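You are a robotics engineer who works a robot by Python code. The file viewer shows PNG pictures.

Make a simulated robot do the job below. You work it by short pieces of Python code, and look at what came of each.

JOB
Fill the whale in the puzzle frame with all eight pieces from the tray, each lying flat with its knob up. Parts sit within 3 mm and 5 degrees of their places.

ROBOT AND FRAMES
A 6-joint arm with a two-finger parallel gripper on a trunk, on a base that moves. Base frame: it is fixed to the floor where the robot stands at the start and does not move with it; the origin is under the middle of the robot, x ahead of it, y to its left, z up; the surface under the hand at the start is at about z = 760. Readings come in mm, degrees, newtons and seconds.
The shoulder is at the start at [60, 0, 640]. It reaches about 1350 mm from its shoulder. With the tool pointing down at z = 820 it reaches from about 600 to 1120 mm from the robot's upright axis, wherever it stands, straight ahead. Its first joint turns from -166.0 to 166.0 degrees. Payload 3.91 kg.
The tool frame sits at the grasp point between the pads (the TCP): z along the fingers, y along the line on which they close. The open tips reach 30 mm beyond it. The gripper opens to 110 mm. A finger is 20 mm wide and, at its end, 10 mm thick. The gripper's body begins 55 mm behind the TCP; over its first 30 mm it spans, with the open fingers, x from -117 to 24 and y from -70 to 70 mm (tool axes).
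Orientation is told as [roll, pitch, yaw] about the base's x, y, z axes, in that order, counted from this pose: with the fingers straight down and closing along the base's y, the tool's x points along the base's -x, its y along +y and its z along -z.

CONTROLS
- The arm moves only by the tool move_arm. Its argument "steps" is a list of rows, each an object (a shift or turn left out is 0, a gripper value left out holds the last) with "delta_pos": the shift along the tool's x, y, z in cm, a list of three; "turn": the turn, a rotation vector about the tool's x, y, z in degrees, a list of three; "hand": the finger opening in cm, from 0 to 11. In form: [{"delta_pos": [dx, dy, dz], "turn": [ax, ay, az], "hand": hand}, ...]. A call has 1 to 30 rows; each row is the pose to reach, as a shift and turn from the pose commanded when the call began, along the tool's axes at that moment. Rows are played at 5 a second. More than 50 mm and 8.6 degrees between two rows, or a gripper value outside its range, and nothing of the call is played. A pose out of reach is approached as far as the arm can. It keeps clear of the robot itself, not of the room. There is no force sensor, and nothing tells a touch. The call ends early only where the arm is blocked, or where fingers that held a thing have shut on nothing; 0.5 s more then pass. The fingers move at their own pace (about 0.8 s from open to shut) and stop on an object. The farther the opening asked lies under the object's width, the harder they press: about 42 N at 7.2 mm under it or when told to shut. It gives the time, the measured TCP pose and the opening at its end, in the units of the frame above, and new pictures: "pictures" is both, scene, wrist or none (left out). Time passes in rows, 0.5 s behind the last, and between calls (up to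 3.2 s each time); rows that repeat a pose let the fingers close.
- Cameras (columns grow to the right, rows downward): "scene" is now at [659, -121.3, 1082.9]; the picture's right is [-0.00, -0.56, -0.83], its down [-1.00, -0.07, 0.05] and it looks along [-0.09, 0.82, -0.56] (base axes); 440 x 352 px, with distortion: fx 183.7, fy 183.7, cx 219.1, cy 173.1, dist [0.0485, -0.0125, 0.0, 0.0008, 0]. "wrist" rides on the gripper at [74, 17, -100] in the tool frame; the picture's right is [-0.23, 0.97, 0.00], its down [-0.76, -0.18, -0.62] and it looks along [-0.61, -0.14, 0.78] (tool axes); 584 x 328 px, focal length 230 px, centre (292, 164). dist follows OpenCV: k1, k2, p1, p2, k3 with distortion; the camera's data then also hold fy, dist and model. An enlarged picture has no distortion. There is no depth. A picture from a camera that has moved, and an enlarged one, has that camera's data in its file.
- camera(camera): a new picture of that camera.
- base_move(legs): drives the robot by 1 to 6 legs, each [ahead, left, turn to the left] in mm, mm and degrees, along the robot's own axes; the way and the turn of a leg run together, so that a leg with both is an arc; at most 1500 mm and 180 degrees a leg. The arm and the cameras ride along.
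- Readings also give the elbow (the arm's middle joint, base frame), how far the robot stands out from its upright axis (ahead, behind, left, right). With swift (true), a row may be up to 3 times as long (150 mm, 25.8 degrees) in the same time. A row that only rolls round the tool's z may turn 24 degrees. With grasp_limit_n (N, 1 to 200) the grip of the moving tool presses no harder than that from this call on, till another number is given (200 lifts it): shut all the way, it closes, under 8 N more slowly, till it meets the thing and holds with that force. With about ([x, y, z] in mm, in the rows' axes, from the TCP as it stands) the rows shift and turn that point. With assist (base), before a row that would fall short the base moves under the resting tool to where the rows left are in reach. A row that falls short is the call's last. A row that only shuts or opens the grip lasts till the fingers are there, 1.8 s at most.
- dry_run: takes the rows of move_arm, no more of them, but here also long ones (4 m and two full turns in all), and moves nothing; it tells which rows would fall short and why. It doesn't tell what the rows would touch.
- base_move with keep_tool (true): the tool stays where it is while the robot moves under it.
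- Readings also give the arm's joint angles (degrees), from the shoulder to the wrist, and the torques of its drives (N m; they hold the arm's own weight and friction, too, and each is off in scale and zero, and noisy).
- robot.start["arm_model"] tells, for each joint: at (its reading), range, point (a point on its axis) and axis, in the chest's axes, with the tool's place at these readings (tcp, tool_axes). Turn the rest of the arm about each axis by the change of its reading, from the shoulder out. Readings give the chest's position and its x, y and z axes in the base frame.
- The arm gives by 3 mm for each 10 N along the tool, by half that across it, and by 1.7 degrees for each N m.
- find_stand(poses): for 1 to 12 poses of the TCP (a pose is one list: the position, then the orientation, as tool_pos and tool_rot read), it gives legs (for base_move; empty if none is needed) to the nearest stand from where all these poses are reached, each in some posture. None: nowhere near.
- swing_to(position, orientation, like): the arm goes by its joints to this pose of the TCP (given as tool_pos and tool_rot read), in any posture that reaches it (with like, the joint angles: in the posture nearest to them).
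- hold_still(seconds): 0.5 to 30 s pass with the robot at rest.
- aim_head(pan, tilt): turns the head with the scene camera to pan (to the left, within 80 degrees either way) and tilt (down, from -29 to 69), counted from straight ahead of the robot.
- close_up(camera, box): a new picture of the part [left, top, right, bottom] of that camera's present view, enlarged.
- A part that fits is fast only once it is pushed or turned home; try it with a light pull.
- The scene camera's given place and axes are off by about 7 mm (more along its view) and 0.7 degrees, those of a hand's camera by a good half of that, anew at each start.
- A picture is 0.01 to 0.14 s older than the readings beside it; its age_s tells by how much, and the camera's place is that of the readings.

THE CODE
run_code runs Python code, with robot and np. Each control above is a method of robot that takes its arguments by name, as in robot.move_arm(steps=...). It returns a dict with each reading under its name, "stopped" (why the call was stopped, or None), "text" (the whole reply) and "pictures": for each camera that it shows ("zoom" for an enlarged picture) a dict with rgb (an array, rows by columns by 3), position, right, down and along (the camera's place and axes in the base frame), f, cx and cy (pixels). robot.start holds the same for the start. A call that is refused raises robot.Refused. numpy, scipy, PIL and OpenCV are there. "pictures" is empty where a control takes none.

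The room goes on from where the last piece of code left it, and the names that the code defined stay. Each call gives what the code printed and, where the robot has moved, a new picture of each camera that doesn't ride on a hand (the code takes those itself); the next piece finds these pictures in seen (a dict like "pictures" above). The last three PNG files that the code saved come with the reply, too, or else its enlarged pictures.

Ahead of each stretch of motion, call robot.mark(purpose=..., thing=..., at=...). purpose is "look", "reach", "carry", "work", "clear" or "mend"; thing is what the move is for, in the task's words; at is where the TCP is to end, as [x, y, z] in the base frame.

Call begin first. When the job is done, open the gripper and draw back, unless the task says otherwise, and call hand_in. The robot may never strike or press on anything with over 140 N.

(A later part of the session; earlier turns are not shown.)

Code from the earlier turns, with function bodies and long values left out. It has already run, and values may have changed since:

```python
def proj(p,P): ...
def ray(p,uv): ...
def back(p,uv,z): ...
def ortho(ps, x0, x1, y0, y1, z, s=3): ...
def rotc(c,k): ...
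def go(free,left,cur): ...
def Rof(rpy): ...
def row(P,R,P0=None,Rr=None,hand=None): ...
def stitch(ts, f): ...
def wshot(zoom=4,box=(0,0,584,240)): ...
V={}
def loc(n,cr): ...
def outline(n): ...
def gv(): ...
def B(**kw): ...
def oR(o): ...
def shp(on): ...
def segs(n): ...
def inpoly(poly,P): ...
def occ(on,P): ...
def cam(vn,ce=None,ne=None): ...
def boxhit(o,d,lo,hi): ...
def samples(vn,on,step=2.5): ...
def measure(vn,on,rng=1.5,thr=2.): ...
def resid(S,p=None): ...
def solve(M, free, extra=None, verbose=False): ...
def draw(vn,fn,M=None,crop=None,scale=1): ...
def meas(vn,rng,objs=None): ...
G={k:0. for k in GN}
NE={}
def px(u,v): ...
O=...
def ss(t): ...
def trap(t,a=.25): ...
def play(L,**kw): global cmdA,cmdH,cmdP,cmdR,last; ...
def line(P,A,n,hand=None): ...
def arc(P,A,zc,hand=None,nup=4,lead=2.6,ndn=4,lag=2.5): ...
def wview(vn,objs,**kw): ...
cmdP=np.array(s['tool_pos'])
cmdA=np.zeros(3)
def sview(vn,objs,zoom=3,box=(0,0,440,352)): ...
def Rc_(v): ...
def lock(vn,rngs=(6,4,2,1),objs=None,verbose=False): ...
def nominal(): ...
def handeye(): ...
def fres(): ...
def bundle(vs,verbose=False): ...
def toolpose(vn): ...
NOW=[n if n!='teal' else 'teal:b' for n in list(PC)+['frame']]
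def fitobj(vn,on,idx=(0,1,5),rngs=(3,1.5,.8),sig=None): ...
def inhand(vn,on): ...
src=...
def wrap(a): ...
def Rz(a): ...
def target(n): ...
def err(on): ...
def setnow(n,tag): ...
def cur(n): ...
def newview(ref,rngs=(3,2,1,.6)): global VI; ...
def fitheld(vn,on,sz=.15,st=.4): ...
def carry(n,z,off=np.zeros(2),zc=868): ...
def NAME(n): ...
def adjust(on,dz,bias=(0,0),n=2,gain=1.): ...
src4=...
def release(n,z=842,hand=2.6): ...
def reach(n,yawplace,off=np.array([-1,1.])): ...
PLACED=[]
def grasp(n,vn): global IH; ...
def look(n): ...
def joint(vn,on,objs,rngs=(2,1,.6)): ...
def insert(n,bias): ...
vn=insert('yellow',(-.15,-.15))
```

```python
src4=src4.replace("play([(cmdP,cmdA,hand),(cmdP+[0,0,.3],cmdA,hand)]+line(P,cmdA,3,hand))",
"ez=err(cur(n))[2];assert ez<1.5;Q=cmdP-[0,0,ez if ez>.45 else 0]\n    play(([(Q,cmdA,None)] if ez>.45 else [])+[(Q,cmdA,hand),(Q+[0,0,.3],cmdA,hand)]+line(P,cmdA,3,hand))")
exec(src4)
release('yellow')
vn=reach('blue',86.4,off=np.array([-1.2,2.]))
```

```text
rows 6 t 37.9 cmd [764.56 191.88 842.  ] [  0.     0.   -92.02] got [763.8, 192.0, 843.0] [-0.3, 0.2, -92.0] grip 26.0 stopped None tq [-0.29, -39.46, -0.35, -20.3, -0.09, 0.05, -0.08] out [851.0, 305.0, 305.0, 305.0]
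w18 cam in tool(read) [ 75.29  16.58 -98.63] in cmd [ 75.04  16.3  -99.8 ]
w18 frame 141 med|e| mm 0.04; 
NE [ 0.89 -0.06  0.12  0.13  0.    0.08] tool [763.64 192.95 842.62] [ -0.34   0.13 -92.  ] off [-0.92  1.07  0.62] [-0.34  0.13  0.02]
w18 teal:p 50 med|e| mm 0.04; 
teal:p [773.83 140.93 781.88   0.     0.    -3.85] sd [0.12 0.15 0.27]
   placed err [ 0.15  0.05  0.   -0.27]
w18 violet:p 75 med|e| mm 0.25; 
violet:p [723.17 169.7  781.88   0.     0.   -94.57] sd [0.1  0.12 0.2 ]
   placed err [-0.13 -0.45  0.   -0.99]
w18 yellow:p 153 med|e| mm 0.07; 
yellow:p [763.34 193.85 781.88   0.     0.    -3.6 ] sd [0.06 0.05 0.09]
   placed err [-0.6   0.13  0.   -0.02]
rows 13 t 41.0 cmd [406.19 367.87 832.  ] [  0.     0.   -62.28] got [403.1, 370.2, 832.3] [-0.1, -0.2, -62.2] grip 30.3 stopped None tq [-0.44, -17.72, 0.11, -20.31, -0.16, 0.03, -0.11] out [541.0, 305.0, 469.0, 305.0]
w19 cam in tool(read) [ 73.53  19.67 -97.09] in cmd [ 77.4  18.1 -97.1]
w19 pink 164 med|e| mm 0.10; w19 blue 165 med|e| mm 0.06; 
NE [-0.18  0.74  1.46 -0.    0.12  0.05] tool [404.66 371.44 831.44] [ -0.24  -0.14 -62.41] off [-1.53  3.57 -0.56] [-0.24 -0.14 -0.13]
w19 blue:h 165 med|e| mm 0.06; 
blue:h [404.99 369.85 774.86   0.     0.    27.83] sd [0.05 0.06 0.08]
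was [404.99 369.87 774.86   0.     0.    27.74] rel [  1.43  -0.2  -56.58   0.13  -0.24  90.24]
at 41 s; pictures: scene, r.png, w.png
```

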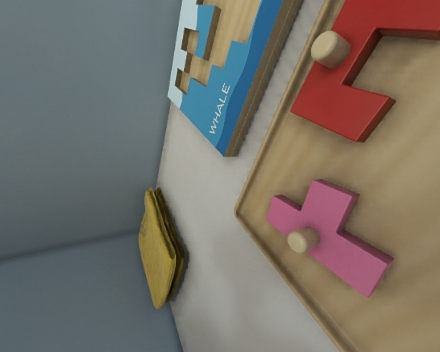

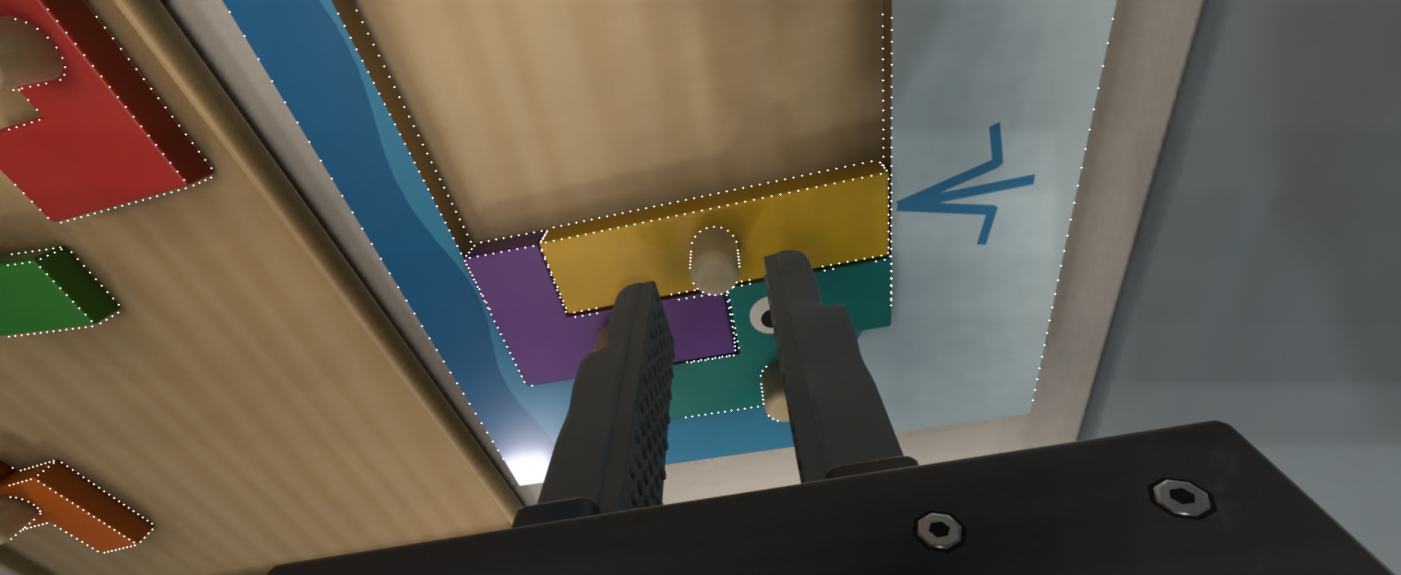

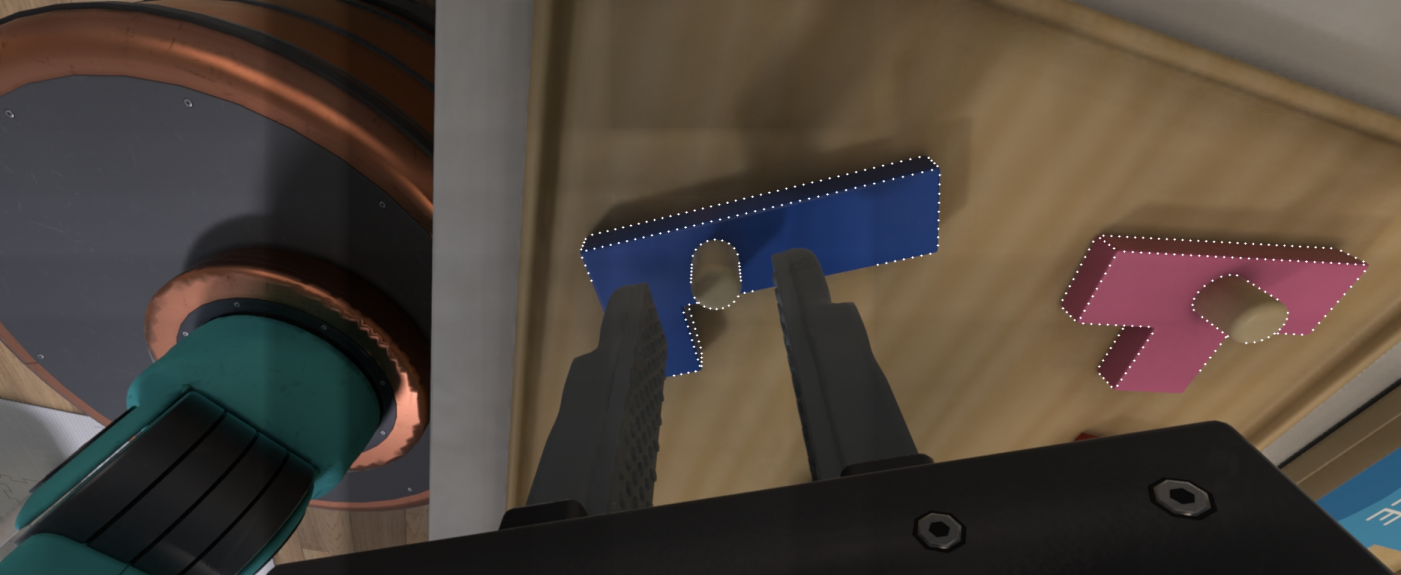

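```python
src7=r'''
def refine(vn,new=None,skip=()):
    objs=[q for q in V[vn]['objs'] if q not in skip];pl=[q for q in PLACED if q in objs];pri={q:O[q].copy() for q in pl}
    for rng in (1,.5,.35):
        free=[([(NE[vn],i)],[1,.5,0,0,0,0][i],.8 if i<3 else .12) for i in range(6)]+[([(O[q],i)],pri[q][i],1. if q==new else .06) for q in pl for i in (0,1,5)]
        solve(meas(vn,rng,objs),free,verbose=rng==.35)
    print('NE',NE[vn])
    for q in pl: print('   placed err',q,err(q))
def release(n,z=842,hand=2.6):
    P=cmdP.copy();P[2]=z
    ez=err(cur(n))[2];assert ez<1.5;Q=cmdP-[0,0,ez if ez>.45 else 0]
    robot.mark(purpose='clear',thing=NAME(n),at=[float(v) for v in P])
    play(([(Q,cmdA,None)] if ez>.45 else [])+[(Q,cmdA,hand),(Q+[0,0,.3],cmdA,hand)]+line(P,cmdA,3,hand))
    on=setnow(n,'p');O[on][2:5]=[target(n)[2],0,0];PLACED.append(on)
    vn=newview(list(NOW));refine(vn,on);draw(vn,'r.png',scale=.6)
def look(n):
    vn=newview([q for q in NOW if q!=cur(n)],rngs=(3,2,1,.6,.35));fitheld(vn,cur(n));draw(vn,'w.png',scale=.75);return vn
'''
exec(src7)
O['teal:p'][:]=[773.81,140.37,781.88,0,0,-3.71];O['violet:p'][:]=[723.37,169.58,781.88,0,0,-93.86];O['yellow:p'][:]=[763.5,193.3,781.88,0,0,-3.62]
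lock('w18',(1,.5));refine('w18','yellow:p')
grasp('blue',vn)
carry('blue',828,off=np.array([-.7,1.5]),zc=864)
vn=look('blue')
```

```text
w18 red 83 med|e| mm 0.07; w18 green 50 med|e| mm 0.11; w18 teal:p 53 med|e| mm 0.04; w18 violet:p 80 med|e| mm 0.10; w18 orange 101 med|e| mm 0.09; w18 yellow:p 152 med|e| mm 0.06; w18 frame 137 med|e| mm 0.05; 
NE [ 0.87 -0.62  0.08  0.07  0.02  0.06]
   placed err teal:p [ 0.18 -0.52 -0.   -0.14]
   placed err violet:p [ 0.05 -0.55 -0.   -0.26]
   placed err yellow:p [-0.59 -0.5  -0.   -0.03]
rows 6 t 43.1 cmd [406.52 366.27 808.22] [  0.     0.   -62.28] got [403.6, 367.6, 809.4] [0.1, -0.2, -62.2] grip 12.2 stopped None tq [-0.79, -17.68, 0.45, -19.19, -0.05, -0.03, -0.1] out [540.0, 305.0, 466.0, 305.0]
w20 cam in tool(read) [ 72.02  17.3  -97.82] in cmd [ 74.92  15.06 -98.78]
w20 pink 117 med|e| mm 0.18; w20 blue:h 129 med|e| mm 0.12; 
NE [ 1.88  4.11  0.59 -1.3   0.15 -0.43] tool [405.79 369.55 808.59] [ -0.77  -1.35 -62.82] off [-0.74  3.28  0.36] [-0.77 -1.35 -0.55]
w20 pink 106 med|e| mm 0.13; w20 blue:h 123 med|e| mm 0.02; 
blue:h [404.45 369.08 774.86   0.     0.    27.86] NE [1.14 2.14 0.45 0.08 0.01 0.19]
IH [ -1.69   0.13 -33.53   0.19  -0.01  90.07]
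[779.49 219.05 828.  ] 86.34409792657152 26
rows 26 t 48.8 cmd [779.49 219.05 828.  ] [ 0.    0.   86.34] got [775.9, 220.5, 830.3] [0.1, 0.1, 86.0] grip 12.2 stopped None tq [0.1, -41.36, -0.19, -20.26, 0.14, -0.19, -0.16] out [839.0, 305.0, 347.0, 305.0]
w21 cam in tool(read) [ 72.79  16.55 -98.54] in cmd [  71.3    20.49 -101.  ]
w21 red 97 med|e| mm 0.08; w21 teal:p 46 med|e| mm 0.06; w21 violet:p 64 med|e| mm 0.10; w21 yellow:p 122 med|e| mm 0.10; w21 frame 174 med|e| mm 0.06; 
NE [ 0.39 -0.43  0.28  0.05 -0.02 -0.06] tool [777.63 221.18 829.77] [-0.07  0.05 85.92] off [-1.86  2.14  1.77] [-0.07  0.05 -0.43]
w21 blue:h 124 med|e| mm 0.04; 
blue:h [777.43 219.51 796.2    0.18   0.02 175.99] inhand change [ 0.04 -0.01 -0.04 -0.06 -0.04 -0.  ] ERR(frame x,y,z,yaw) [-1.16  0.57 14.32 -0.43]
at 49 s; pictures: scene, g.png, w.png
```

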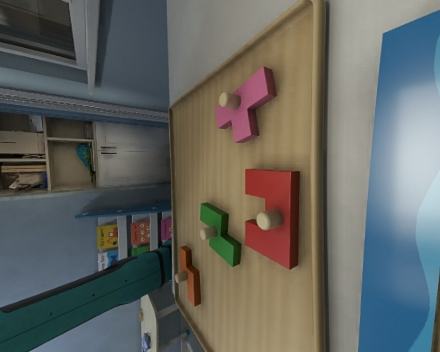

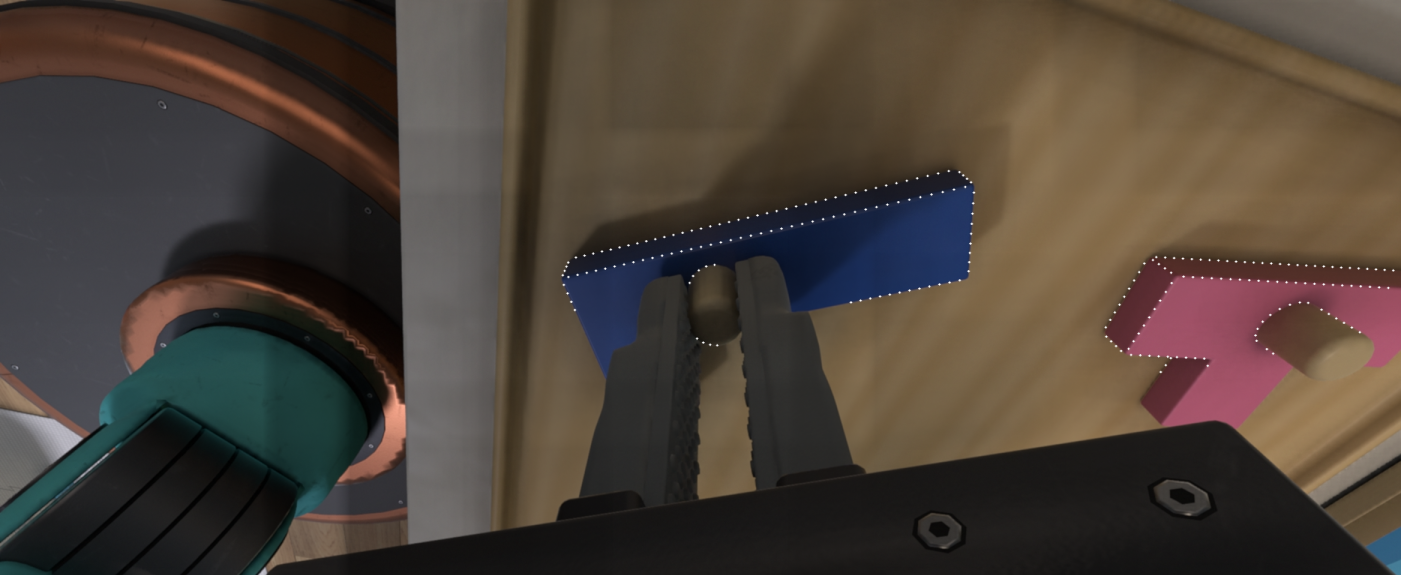

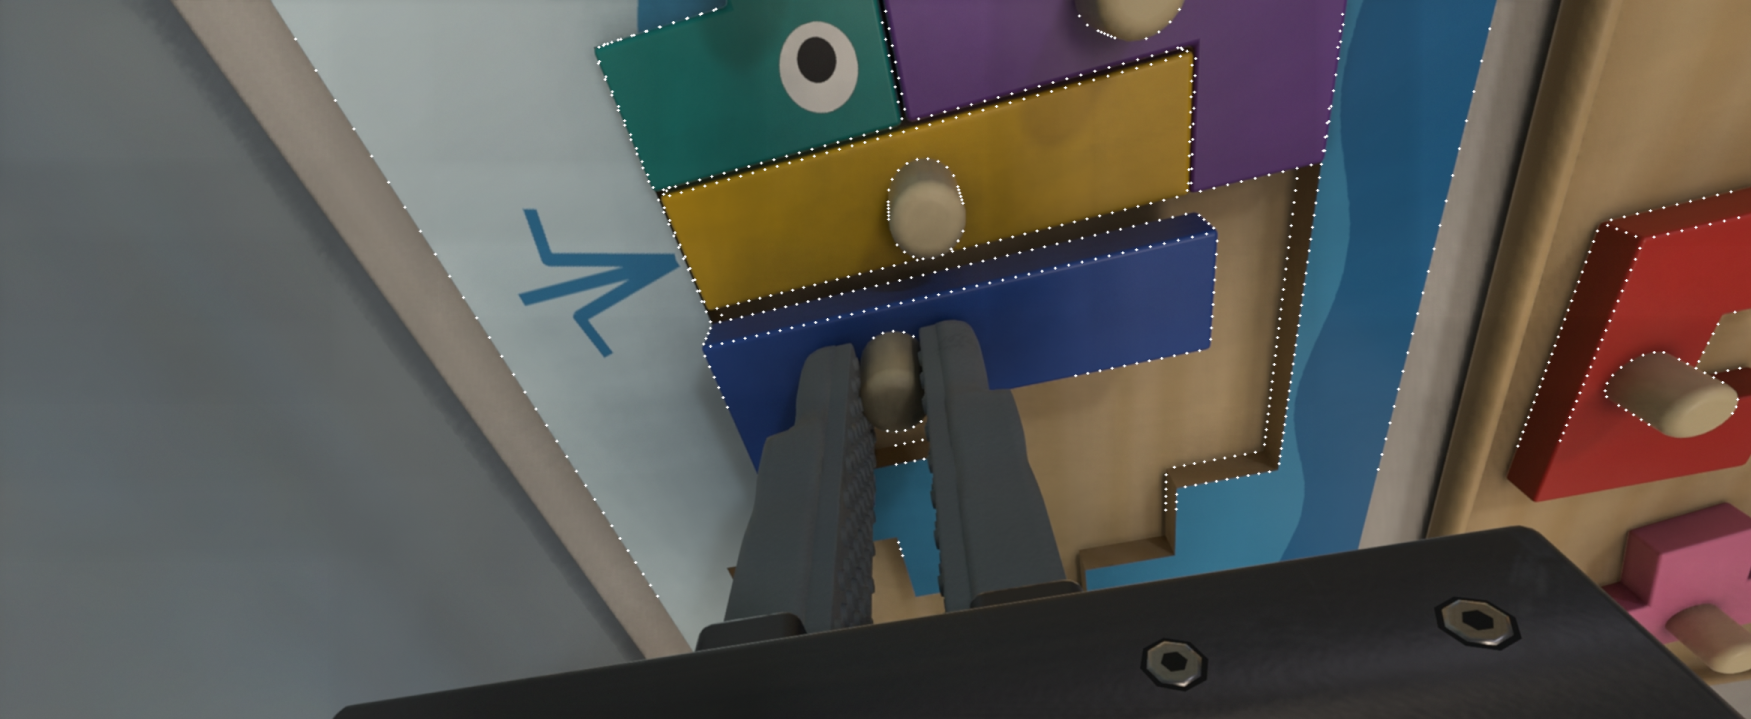

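```python
vn=insert('blue',(0.05,-.1))
```

```text
rows 5 t 50.0 cmd [780.66 218.3  813.48] [ 0.    0.   86.77] got [778.3, 220.9, 816.5] [0.1, 0.1, 86.5] grip 12.2 stopped None tq [0.4, -38.81, 0.14, -18.45, 0.13, -0.38, -0.12] out [841.0, 305.0, 346.0, 305.0]
w22 cam in tool(read) [ 73.6   16.42 -98.34] in cmd [  70.89   19.1  -101.52]
w22 red 58 med|e| mm 0.08; w22 teal:p 48 med|e| mm 0.04; w22 violet:p 64 med|e| mm 0.11; w22 yellow:p 124 med|e| mm 0.08; w22 frame 138 med|e| mm 0.06; 
NE [-0.24 -0.73 -0.07 -0.04 -0.23 -0.  ] tool [779.22 220.55 815.42] [-0.08  0.07 86.39] off [-1.44  2.25  1.94] [-0.08  0.07 -0.38]
w22 blue:h 78 med|e| mm 0.11; 
blue:h [779.13 218.82 781.85   0.24   0.14 176.46] inhand change [ 0.   -0.11 -0.04 -0.02  0.07 -0.01] ERR(frame x,y,z,yaw) [ 0.58 -0.01 -0.03  0.04]
at 50 s; pictures: scene, w.png
```

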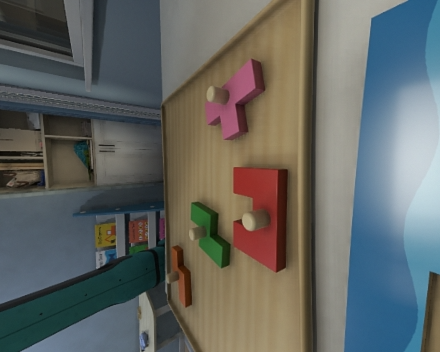

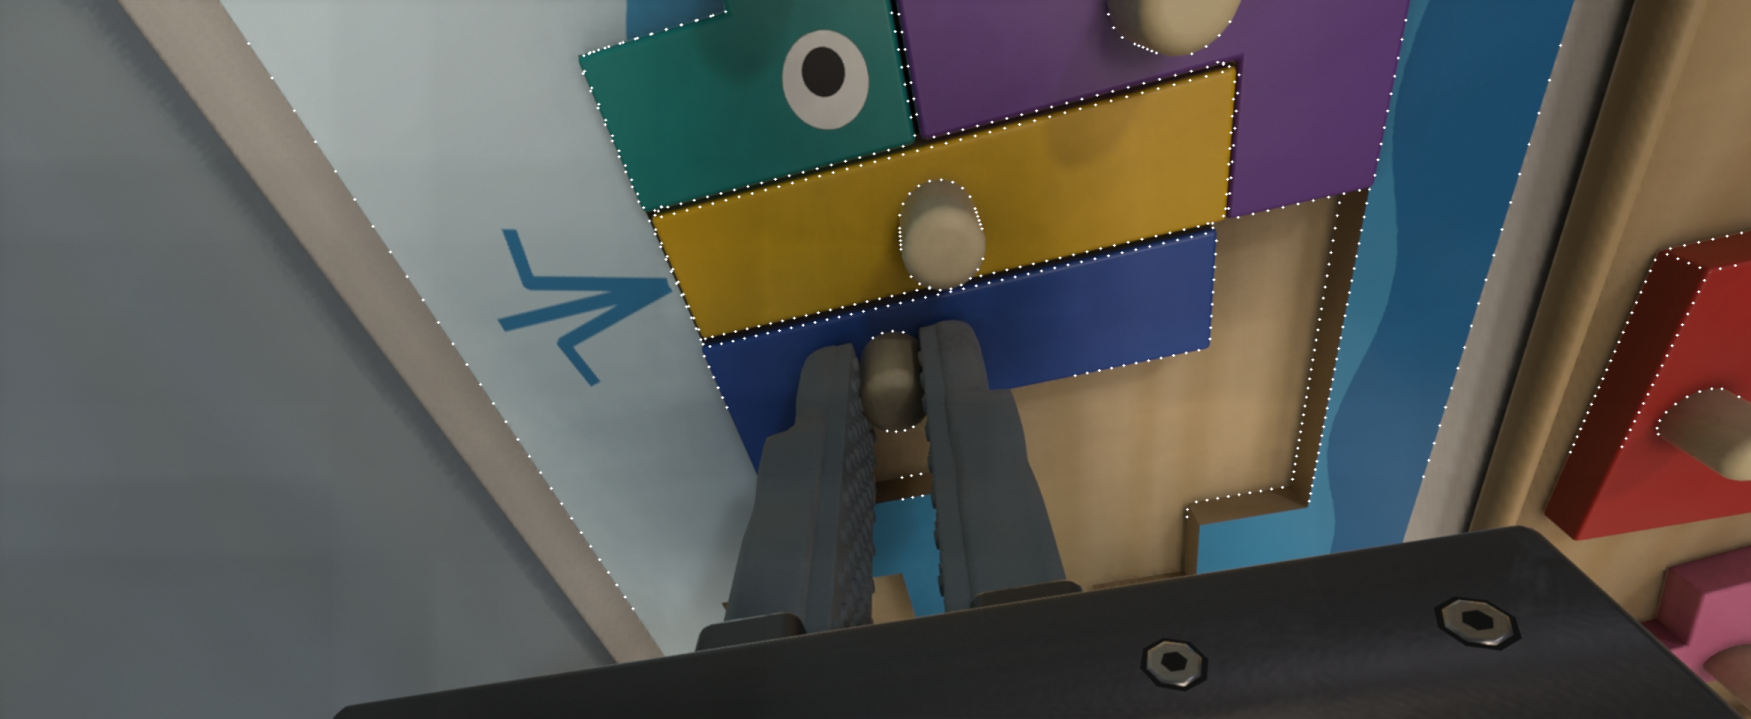

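```python
release('blue')
vn=reach('pink',100,off=np.array([-1.5,2.8]))
```

```text
rows 5 t 51.7 cmd [780.66 218.3  842.  ] [ 0.    0.   86.77] got [780.4, 220.6, 843.1] [0.1, 0.1, 87.1] grip 26.2 stopped None tq [-0.74, -41.59, 0.59, -20.61, 0.09, 0.0, -0.06] out [840.0, 305.0, 344.0, 305.0]
w23 cam in tool(read) [ 75.05  17.61 -98.24] in cmd [ 72.69  17.39 -99.5 ]
w23 red 152 med|e| mm 0.09; w23 teal:p 40 med|e| mm 0.05; w23 blue:p 128 med|e| mm 0.11; w23 violet:p 67 med|e| mm 0.11; w23 yellow:p 132 med|e| mm 0.08; w23 frame 215 med|e| mm 0.07; 
NE [-1.26 -0.25  0.09  0.17  0.02 -0.02] tool [779.47 219.14 842.01] [ 0.01 -0.02 86.86] off [-1.19  0.84  0.01] [ 0.01 -0.02  0.09]
w23 red 148 med|e| mm 0.08; w23 teal:p 44 med|e| mm 0.02; w23 blue:p 128 med|e| mm 0.05; w23 violet:p 63 med|e| mm 0.09; w23 yellow:p 124 med|e| mm 0.03; w23 frame 216 med|e| mm 0.07; 
NE [-1.24 -0.19  0.13  0.12  0.04 -0.02]
   placed err teal:p [ 0.16 -0.52 -0.   -0.13]
   placed err violet:p [ 0.03 -0.52 -0.   -0.22]
   placed err yellow:p [-0.63 -0.5  -0.   -0.03]
   placed err blue:p [0.64 0.23 0.   0.23]
rows 11 t 54.2 cmd [560.31 394.67 832.  ] [ 0.   0.  24.6] got [558.2, 396.0, 835.0] [-0.3, 0.1, 24.7] grip 30.1 stopped None tq [-0.71, -30.51, 0.7, -19.23, 0.08, -0.26, -0.15] out [670.0, 305.0, 530.0, 305.0]
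w24 cam in tool(read) [ 73.24  17.47 -97.67] in cmd [  74.47   19.94 -100.7 ]
w24 pink 137 med|e| mm 0.08; w24 red 212 med|e| mm 0.06; w24 green 44 med|e| mm 0.06; w24 frame 95 med|e| mm 0.08; 
NE [ 0.32  0.05  0.35 -0.02  0.    0.05] tool [559.3  396.12 833.64] [-0.36  0.1  24.65] off [-1.02  1.45  1.64] [-0.36  0.1   0.05]
w24 pink:h 137 med|e| mm 0.07; 
pink:h [558.84 397.48 774.86   0.     0.    10.91] sd [0.06 0.04 0.11]
was [558.81 397.47 774.86   0.     0.    11.02] rel [  0.25   1.8  -58.76   0.38  -0.01 -13.74]
at 54 s; pictures: scene, r.png, w.png
```

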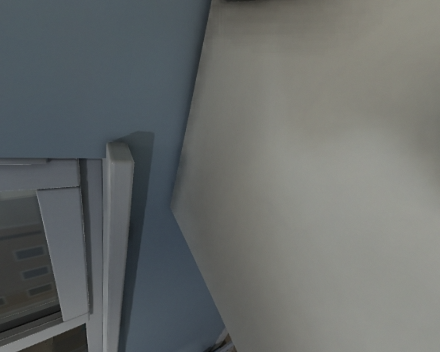

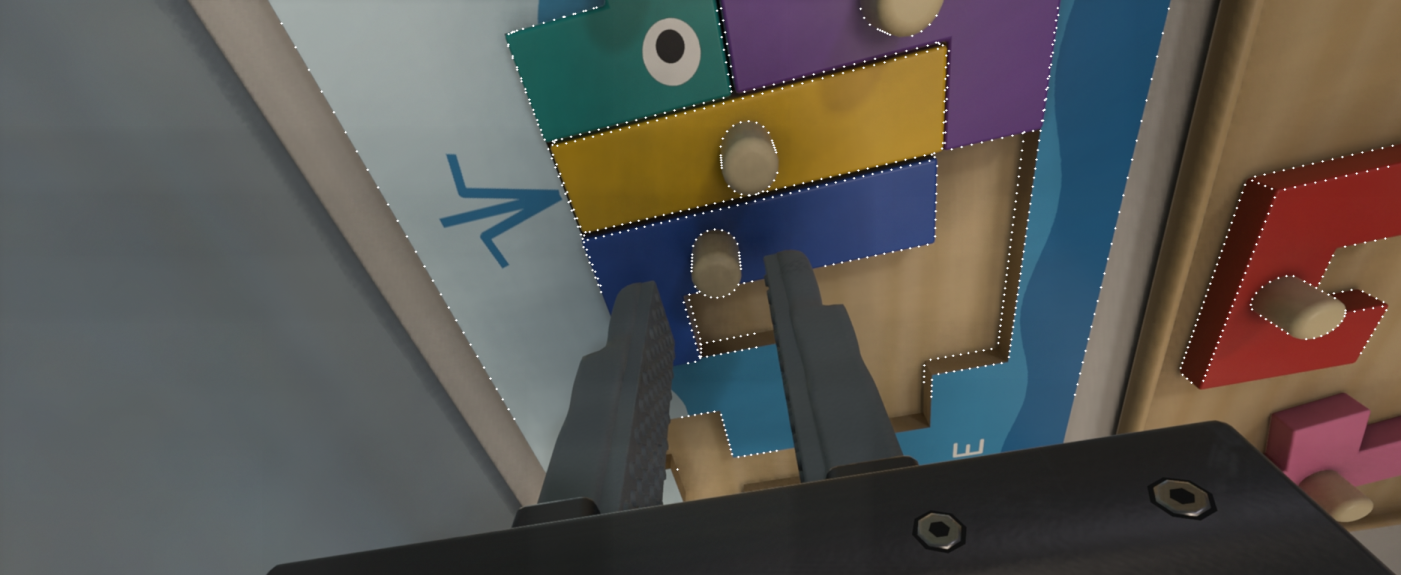

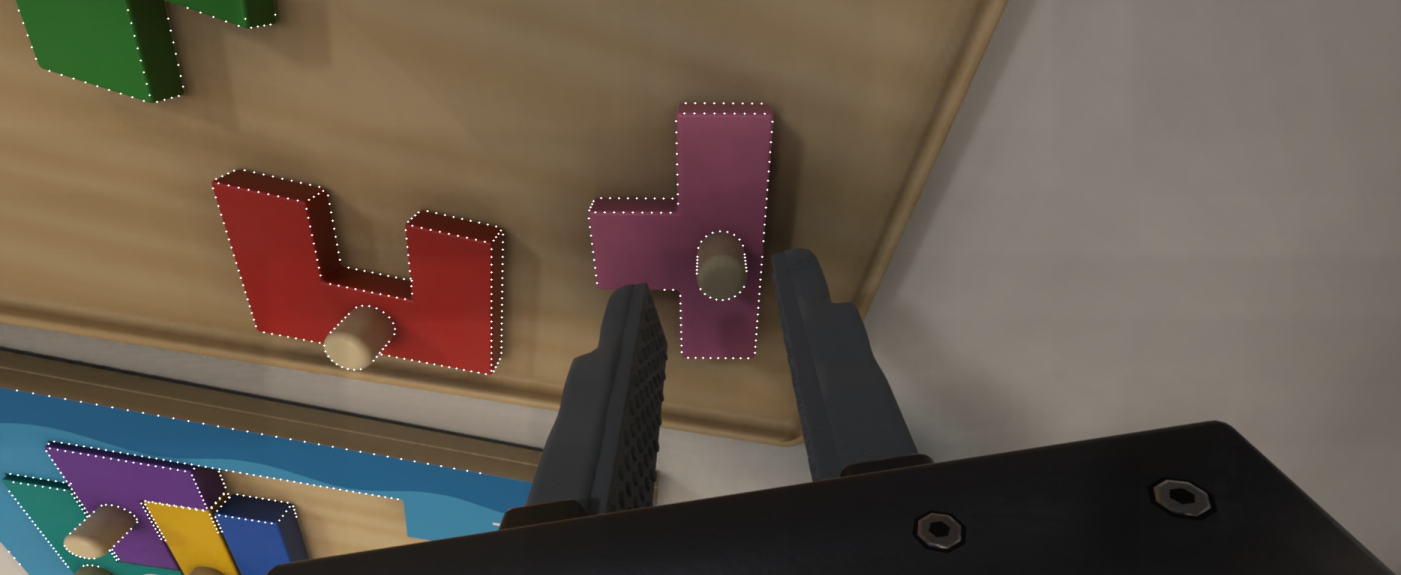

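```python
grasp('pink',vn)
carry('pink',828,off=np.array([-1.4,2.1]),zc=864)
vn=look('pink')
```

```text
rows 6 t 56.3 cmd [559.86 396.03 806.02] [ 0.   0.  24.6] got [557.5, 398.1, 808.8] [-0.1, 0.3, 24.8] grip 12.2 stopped None tq [0.02, -31.41, -0.77, -19.24, -0.05, -0.05, -0.12] out [670.0, 305.0, 532.0, 305.0]
w25 cam in tool(read) [ 71.44  16.08 -98.16] in cmd [  72.26   18.86 -101.28]
w25 pink:h 84 med|e| mm 0.17; w25 red 210 med|e| mm 0.09; w25 green 38 med|e| mm 0.08; w25 frame 48 med|e| mm 0.07; 
NE [-1.63  0.08 -0.53  0.01  0.02 -0.01] tool [559.02 397.46 807.12] [-0.33  0.3  24.69] off [-0.84  1.43  1.1 ] [-0.33  0.3   0.09]
w25 pink:h 86 med|e| mm 0.15; w25 red 209 med|e| mm 0.07; w25 green 38 med|e| mm 0.05; w25 frame 48 med|e| mm 0.07; 
pink:h [559.29 397.15 774.86   0.     0.    10.16] NE [-1.36  0.06 -0.68 -0.03  0.02 -0.1 ]
IH [  0.05  -0.05 -32.11   0.43  -0.21 -14.45]
[703.57 247.58 828.  ] 100.86999610187746 17
rows 17 t 60.2 cmd [703.57 247.58 828.  ] [  0.     0.   100.87] got [700.6, 247.6, 829.2] [0.1, 0.1, 101.0] grip 12.3 stopped None tq [0.31, -35.74, -0.04, -20.14, 0.14, -0.1, -0.19] out [766.0, 305.0, 370.0, 305.0]
w26 cam in tool(read) [ 72.71  16.41 -99.54] in cmd [  71.99   18.98 -100.9 ]
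w26 red 137 med|e| mm 0.07; w26 green 89 med|e| mm 0.04; w26 blue:p 158 med|e| mm 0.08; w26 violet:p 26 med|e| mm 0.13; w26 yellow:p 78 med|e| mm 0.04; w26 frame 243 med|e| mm 0.03; 
NE [ 0.52 -0.69  0.4   0.03 -0.05  0.03] tool [702.09 248.56 829.89] [  0.01  -0.02 100.93] off [-1.48  0.98  1.89] [ 0.01 -0.02  0.06]
w26 pink:h 87 med|e| mm 0.16; 
pink:h [702.08 248.66 797.91   0.4   -0.32  86.88] inhand change [ 0.04  0.04  0.13 -0.05 -0.09  0.4 ] ERR(frame x,y,z,yaw) [-0.06 -1.08 16.02  0.46]
at 60 s; pictures: scene, g.png, w.png
```

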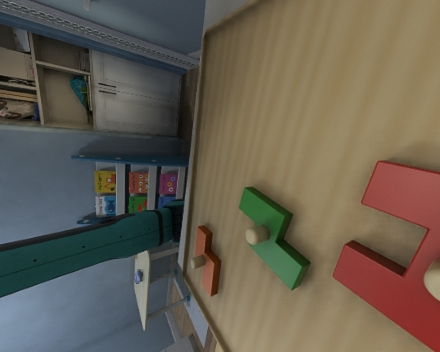

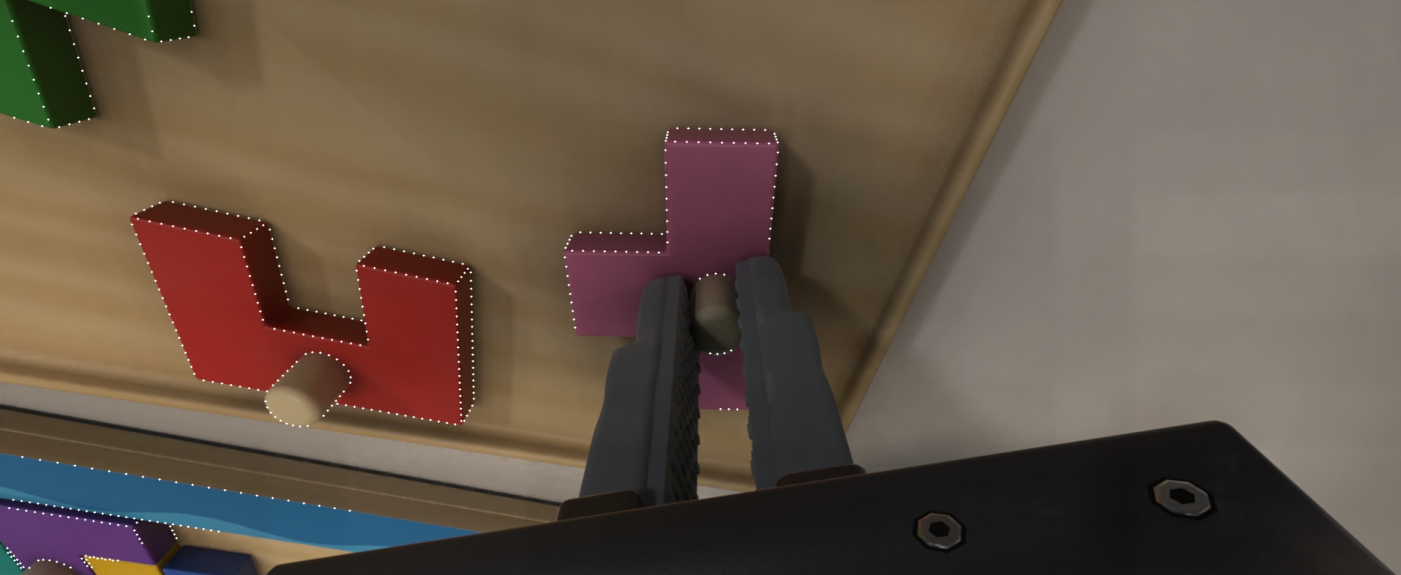

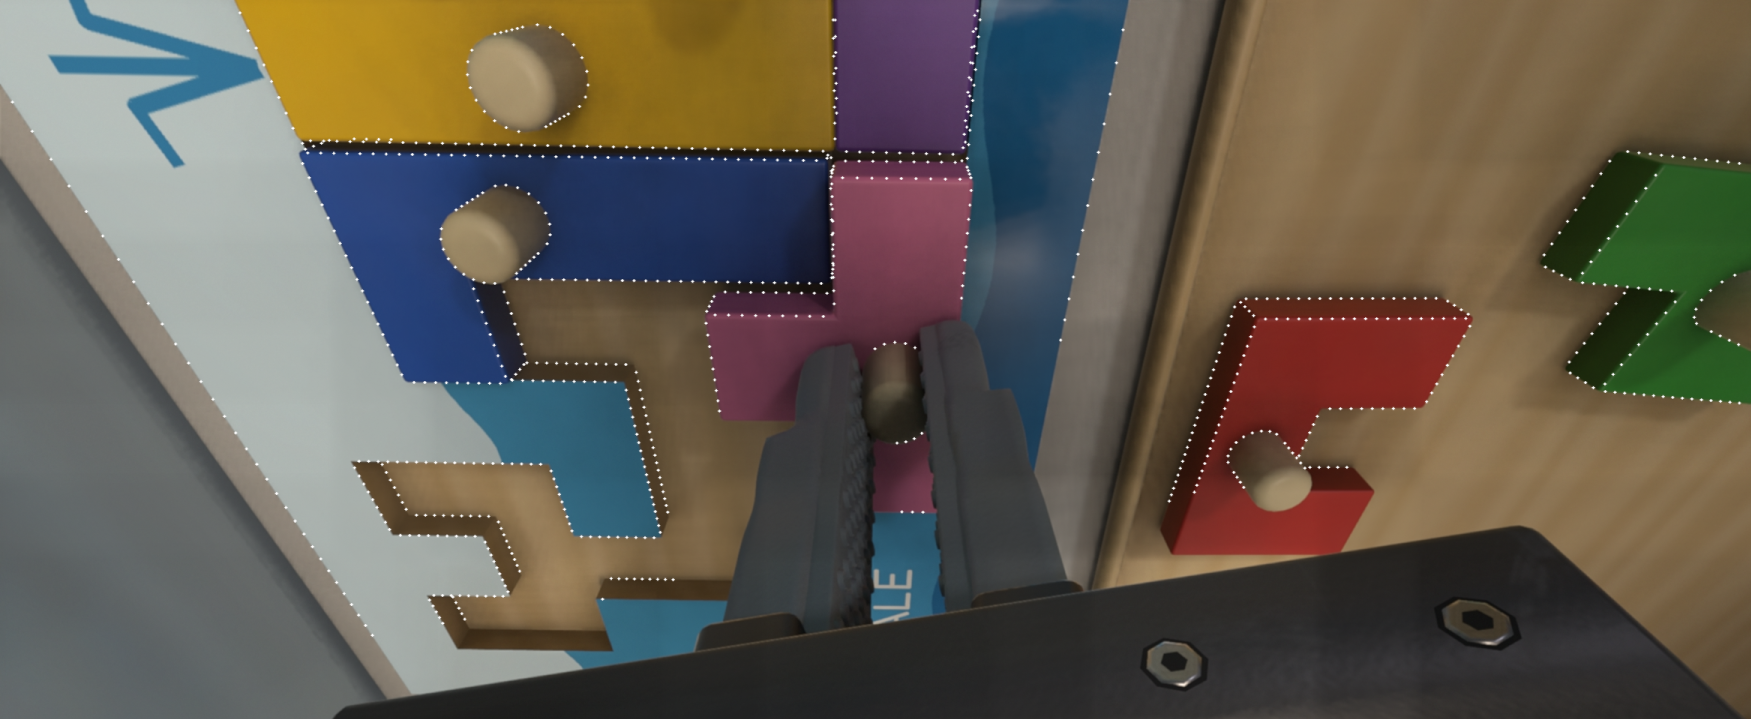

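```python
hold=O['pink:h'].copy()
for rng in (1,.6):
    O['pink:h'][:]=O['pink']
    M=meas('w19',rng,['pink'])+meas('s1',rng,['pink'])+meas('s0',rng,['pink'])+meas('w24',rng,['pink:h'])
    solve(M,[([(G,'pink_kx')],0,2),([(G,'pink_ky')],0,2)]+[([(O['pink'],i),(O['pink:h'],i)],None,5) for i in (0,1,5)]+[([(NE['w19'],i)],None,.2) for i in range(3)],verbose=True)
print(G['pink_kx'],G['pink_ky'],O['pink'])
src=src.replace("np.hypot(Q[...,0],Q[...,1])-G['rk']","np.hypot(Q[...,0]-G[n+'_kx'],Q[...,1]-G[n+'_ky'])-G['rk']");exec(src)
joint('w25','pink:h',[q for q in NOW if q not in PLACED]);IH=inhand('w25','pink:h');print(IH)
fitheld('w26','pink:h');refine('w26',skip=['pink:h'])
```

```text
w19 pink 168 med|e| mm 0.11; s1 pink 145 med|e| mm 0.12; s0 pink 159 med|e| mm 0.12; w24 pink:h 137 med|e| mm 0.06; 
w19 pink 164 med|e| mm 0.09; s1 pink 145 med|e| mm 0.12; s0 pink 159 med|e| mm 0.12; w24 pink:h 137 med|e| mm 0.06; 
0.07610980405745955 -0.025087537061605443 [558.81 397.48 774.86   0.     0.    10.95]
w25 pink:h 86 med|e| mm 0.15; w25 red 209 med|e| mm 0.07; w25 green 38 med|e| mm 0.05; w25 frame 48 med|e| mm 0.07; 
pink:h [559.28 397.15 774.86   0.     0.    10.16] NE [-1.36  0.06 -0.67 -0.03  0.02 -0.09]
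[  0.04  -0.05 -32.12   0.43  -0.21 -14.45]
w26 pink:h 87 med|e| mm 0.15; 
pink:h [702.08 248.66 797.89   0.39  -0.34  86.88] inhand change [ 0.04  0.04  0.12 -0.05 -0.11  0.41] ERR(frame x,y,z,yaw) [-0.06 -1.08 16.01  0.46]
w26 red 138 med|e| mm 0.07; w26 green 89 med|e| mm 0.04; w26 blue:p 158 med|e| mm 0.08; w26 violet:p 26 med|e| mm 0.13; w26 yellow:p 78 med|e| mm 0.03; w26 frame 243 med|e| mm 0.03; 
NE [ 0.52 -0.67  0.4   0.02 -0.05  0.03]
   placed err teal:p [ 0.16 -0.52 -0.   -0.13]
   placed err violet:p [ 0.03 -0.53 -0.   -0.22]
   placed err yellow:p [-0.63 -0.47 -0.   -0.03]
   placed err blue:p [0.64 0.24 0.   0.23]
at 60 s; pictures: none, as the robot has not moved
```

```python
G['pink_kx']=G['pink_ky']=0.
G0=dict(G);O0={k:v.copy() for k,v in O.items()}
for n,vs in (('pink',['w19','s1','s0']),('red',['w24','w26','s1','w23']),('green',['w26','w13','s0','w24']),('orange',['w14','w2','s0','w13']),('yellow',['w2','w3','s0'])):
    for rng in (1,.6):
        M=sum((meas(v,rng,[n]) for v in vs),[])
        solve(M,[([(G,'g')],None,2),([(G,'c')],None,2),([(G,'h')],None,2)]+[([(O[n],i)],None,5) for i in (0,1,5)],verbose=rng<1)
    print(n,G['g'],G['c'],G['h'],O[n]);G.update(G0);O[n][:]=O0[n]
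for rng in (1,.6):
    M=meas('w26',rng,['pink:h']);solve(M,[([(G,'g')],None,2)]+[([(O['pink:h'],i)],None,5) for i in (0,1,5)],verbose=True)
print(G['g'],err('pink:h'));G.update(G0)
```

```text
w19 pink 166 med|e| mm 0.13; s1 pink 147 med|e| mm 0.09; s0 pink 159 med|e| mm 0.09; 
pink 0.4039745173505692 25.951890750442715 12.192526314280414 [558.82 397.49 774.86   0.     0.    11.  ]
w24 red 207 med|e| mm 0.05; w26 red 139 med|e| mm 0.05; s1 red 170 med|e| mm 0.04; w23 red 149 med|e| mm 0.06; 
red 0.4898066002549782 26.04780993052882 11.799131764426189 [605.99 289.75 774.86   0.     0.    -2.24]
w26 green 86 med|e| mm 0.02; w13 green 83 med|e| mm 0.04; s0 green 173 med|e| mm 0.09; w24 green 42 med|e| mm 0.04; 
green 0.4086982585155502 25.995860438741726 11.847015320290035 [509.64 250.75 774.86   0.     0.    -7.74]
w14 orange 58 med|e| mm 0.04; w2 orange 96 med|e| mm 0.04; s0 orange 181 med|e| mm 0.08; w13 orange 141 med|e| mm 0.14; 
orange 0.47900862079214335 25.97583061070295 11.974004142029568 [418.05 152.31 774.86   0.     0.     2.35]
w2 yellow 174 med|e| mm 0.04; w3 yellow 176 med|e| mm 0.05; s0 yellow 179 med|e| mm 0.08; 
yellow 0.4220211998755689 26.0269826313403 11.842410837853507 [433.92  85.86 774.86   0.     0.    -1.61]
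w26 pink:h 87 med|e| mm 0.06; 
w26 pink:h 88 med|e| mm 0.06; 
0.288712754396784 [-0.19 -0.95 16.01  0.7 ]
at 60 s; pictures: none, as the robot has not moved
```

```python
def byedge(vn,on,rng=.9):
    S=measure(vn,on,rng);Pl=S['B']@gv();p=cam(vn);o=O[on];out={}
    for i in range(len(Pl)):
        if S['k'][i] not in('top','bot'): continue
        z=(oR(o)@Pl[i]+o[:3])[2];q=oR(o).T@(back(p,S['obs'][i],z)-o[:3]);q2=oR(o).T@(back(p,S['uv'][i]+S['t'][i],z)-o[:3])-Pl[i]
        ax=int(abs(q2[0])>abs(q2[1]));out.setdefault((str(S['k'][i]),'xy'[ax],round(Pl[i][ax])),[]).append((q-Pl[i])[ax])
    print(vn,{k:(round(float(np.median(v)),2),len(v)) for k,v in sorted(out.items())})
O['pink:h'][:]=O['pink'];byedge('w24','pink:h');byedge('w19','pink');byedge('s1','pink');byedge('s0','pink')
fitheld('w26','pink:h');byedge('w26','pink:h')
draw('w26','w.png',crop=(880,150,1380,720),scale=2.2)
```

```text
w24 {('bot', 'x', -39): (-0.03, 9), ('bot', 'x', -13): (0.01, 9), ('top', 'x', -38): (-0.06, 9), ('top', 'x', -12): (-0.29, 9), ('top', 'x', 12): (0.08, 2), ('top', 'x', 38): (0.02, 9), ('top', 'y', -39): (-0.02, 9), ('top', 'y', -13): (-0.15, 18), ('top', 'y', 13): (0.1, 29)}
w19 {('bot', 'x', -38): (-0.79, 9), ('bot', 'x', -12): (-0.82, 7), ('bot', 'y', 13): (0.03, 30), ('top', 'x', -38): (-0.23, 9), ('top', 'x', -12): (-0.39, 9), ('top', 'x', 12): (0.02, 6), ('top', 'x', 38): (0.01, 9), ('top', 'y', -12): (-0.06, 13), ('top', 'y', 12): (0.15, 30)}
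s1 {('bot', 'x', 13): (-0.07, 9), ('bot', 'x', 39): (-0.06, 7), ('bot', 'y', -38): (-0.14, 8), ('bot', 'y', -12): (-0.25, 12), ('top', 'x', -12): (0.0, 9), ('top', 'x', 12): (0.11, 9), ('top', 'x', 38): (-0.07, 9), ('top', 'y', -38): (-0.28, 9), ('top', 'y', -12): (-0.32, 11), ('top', 'y', 12): (0.11, 17)}
s0 {('bot', 'y', -38): (-0.37, 9), ('bot', 'y', -12): (-0.27, 18), ('top', 'x', -39): (0.26, 9), ('top', 'x', -13): (0.04, 9), ('top', 'x', 13): (0.0, 9), ('top', 'x', 39): (-0.46, 9), ('top', 'y', -38): (-0.24, 9), ('top', 'y', -12): (-0.22, 18), ('top', 'y', 12): (0.2, 24)}
w26 pink:h 87 med|e| mm 0.16; 
pink:h [702.08 248.68 797.89   0.39  -0.31  86.88] inhand change [ 0.05  0.04  0.13 -0.05 -0.09  0.4 ] ERR(frame x,y,z,yaw) [-0.06 -1.06 16.01  0.46]
w26 {('bot', 'x', -39): (-0.05, 9), ('bot', 'x', -12): (0.05, 9), ('top', 'x', -38): (-0.22, 9), ('top', 'x', -12): (-0.34, 9), ('top', 'x', 38): (0.23, 3), ('top', 'y', -39): (-0.01, 9), ('top', 'y', -13): (-0.25, 9), ('top', 'y', 13): (0.22, 9)}
at 60 s; pictures: w.png
```

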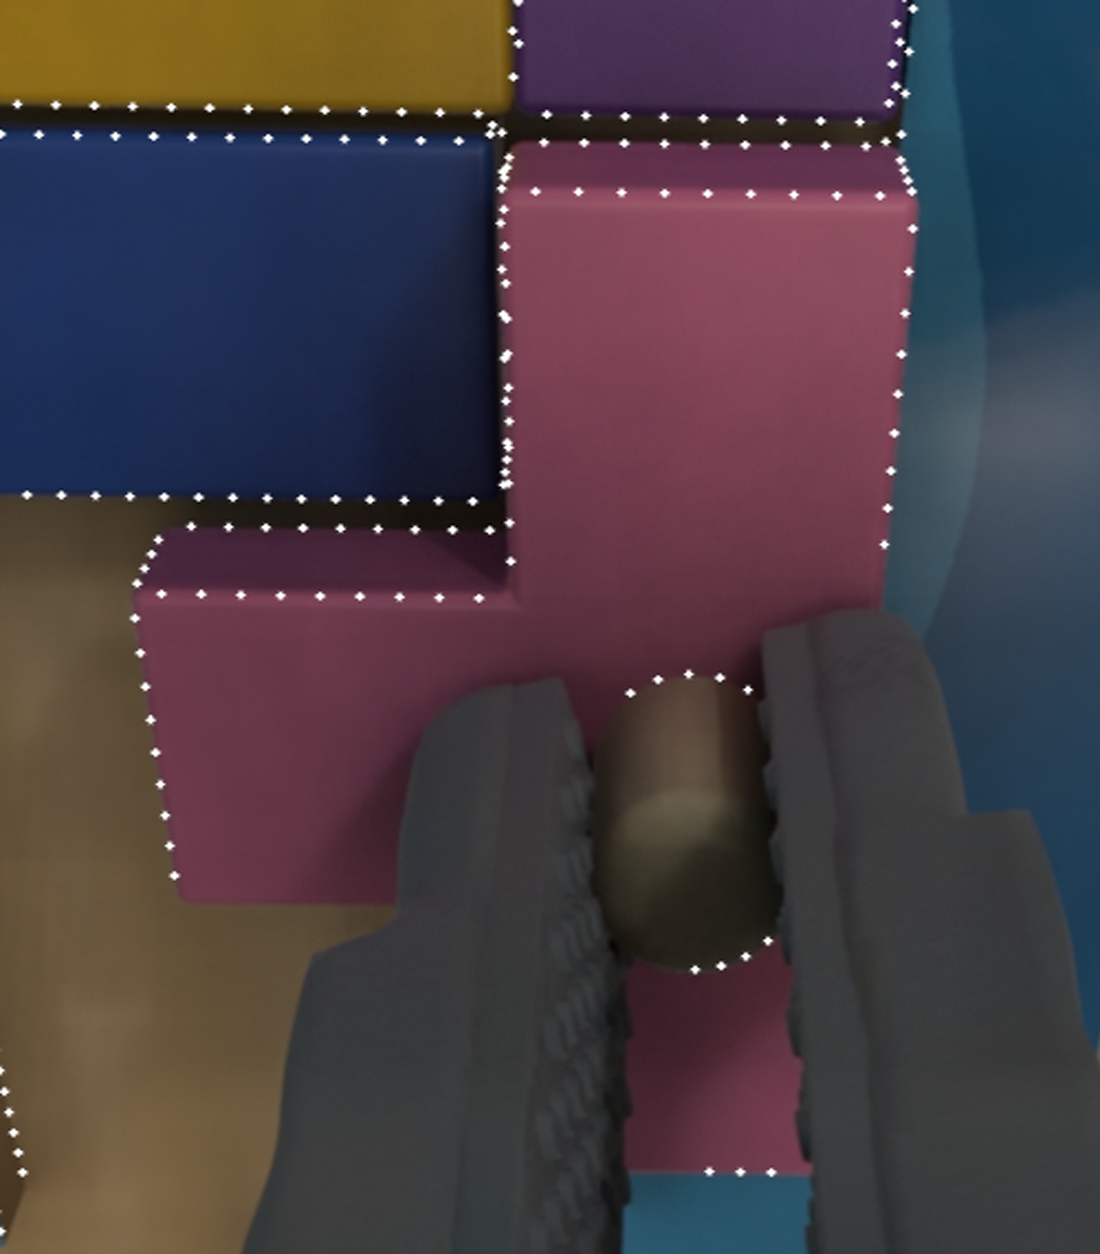

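```python
GP={'pink':.3}
_fitheld=fitheld
def fitheld(vn,on):
    g=G['g'];G['g']=GP.get(shp(on),g)
    try:_fitheld(vn,on)
    finally:G['g']=g
fitheld('w26','pink:h')
play(adjust('pink:h',-3.,bias=(0,-.1)))
vn=look('pink')
```

```text
w26 pink:h 87 med|e| mm 0.05; 
pink:h [702.   248.85 797.79   0.5   -0.27  87.06] inhand change [ 0.23  0.08  0.02  0.06 -0.05  0.58] ERR(frame x,y,z,yaw) [-0.15 -0.9  15.91  0.65]
rows 2 t 61.0 cmd [703.77 248.37 825.  ] [  0.     0.   100.22] got [701.5, 249.3, 825.8] [0.2, 0.1, 100.2] grip 12.3 stopped None tq [-0.42, -35.06, 0.22, -18.98, 0.19, -0.04, -0.09] out [767.0, 305.0, 371.0, 305.0]
w27 cam in tool(read) [  72.85   16.58 -100.62] in cmd [  71.35   18.33 -101.6 ]
w27 red 140 med|e| mm 0.08; w27 green 78 med|e| mm 0.04; w27 blue:p 158 med|e| mm 0.08; w27 violet:p 25 med|e| mm 0.15; w27 yellow:p 77 med|e| mm 0.04; w27 frame 238 med|e| mm 0.04; 
NE [-0.37 -1.02 -1.11 -0.   -0.08  0.  ] tool [702.01 249.66 825.97] [  0.11   0.06 100.08] off [-1.76  1.29  0.97] [ 0.11  0.06 -0.15]
w27 pink:h 86 med|e| mm 0.05; 
pink:h [701.87 249.88 793.87   0.49  -0.21  86.15] inhand change [ 0.24  0.1   0.01 -0.03 -0.09  0.53] ERR(frame x,y,z,yaw) [-0.35  0.12 11.99 -0.27]
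at 61 s; pictures: scene, w.png
```

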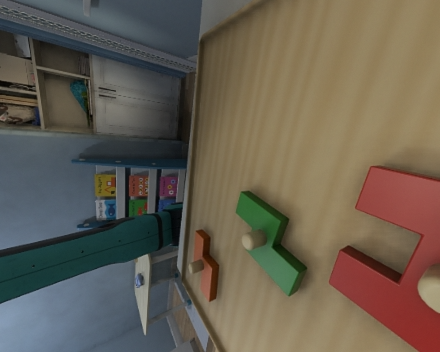

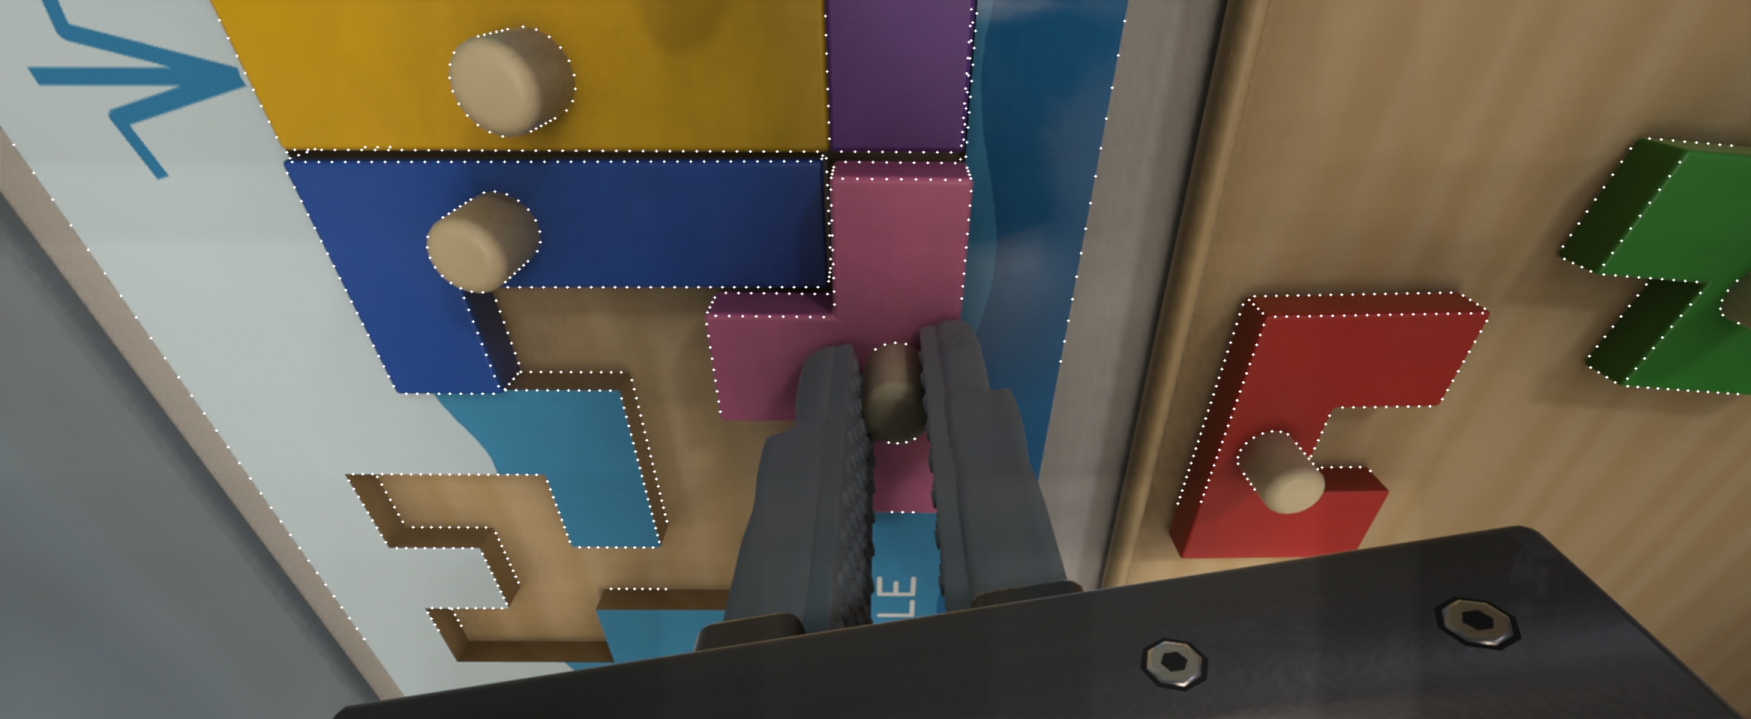

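```python
O['pink:h'][5]+=.1
vn=insert('pink',(0.05,-.05))
```

```text
rows 4 t 62.2 cmd [704.16 248.17 812.81] [  0.     0.   100.39] got [701.9, 249.1, 815.4] [0.2, 0.1, 100.2] grip 12.3 stopped None tq [-0.34, -36.36, 0.09, -19.13, 0.01, 0.02, -0.05] out [768.0, 305.0, 371.0, 305.0]
w28 cam in tool(read) [ 73.74  16.12 -97.92] in cmd [  72.2    18.08 -100.69]
w28 red 126 med|e| mm 0.09; w28 green 57 med|e| mm 0.04; w28 blue:p 125 med|e| mm 0.16; w28 violet:p 26 med|e| mm 0.14; w28 yellow:p 82 med|e| mm 0.06; w28 frame 216 med|e| mm 0.04; 
NE [-0.03 -0.49 -0.1  -0.01 -0.12  0.  ] tool [703.25 249.16 813.85] [  0.13   0.09 100.08] off [-0.91  0.99  1.04] [ 0.13  0.09 -0.31]
w28 pink:h 65 med|e| mm 0.08; 
pink:h [703.09 249.34 781.74   0.52  -0.18  86.12] inhand change [ 0.21  0.11  0.01 -0.01 -0.08  0.49] ERR(frame x,y,z,yaw) [ 0.9  -0.34 -0.14 -0.3 ]
at 62 s; pictures: scene, w.png
```

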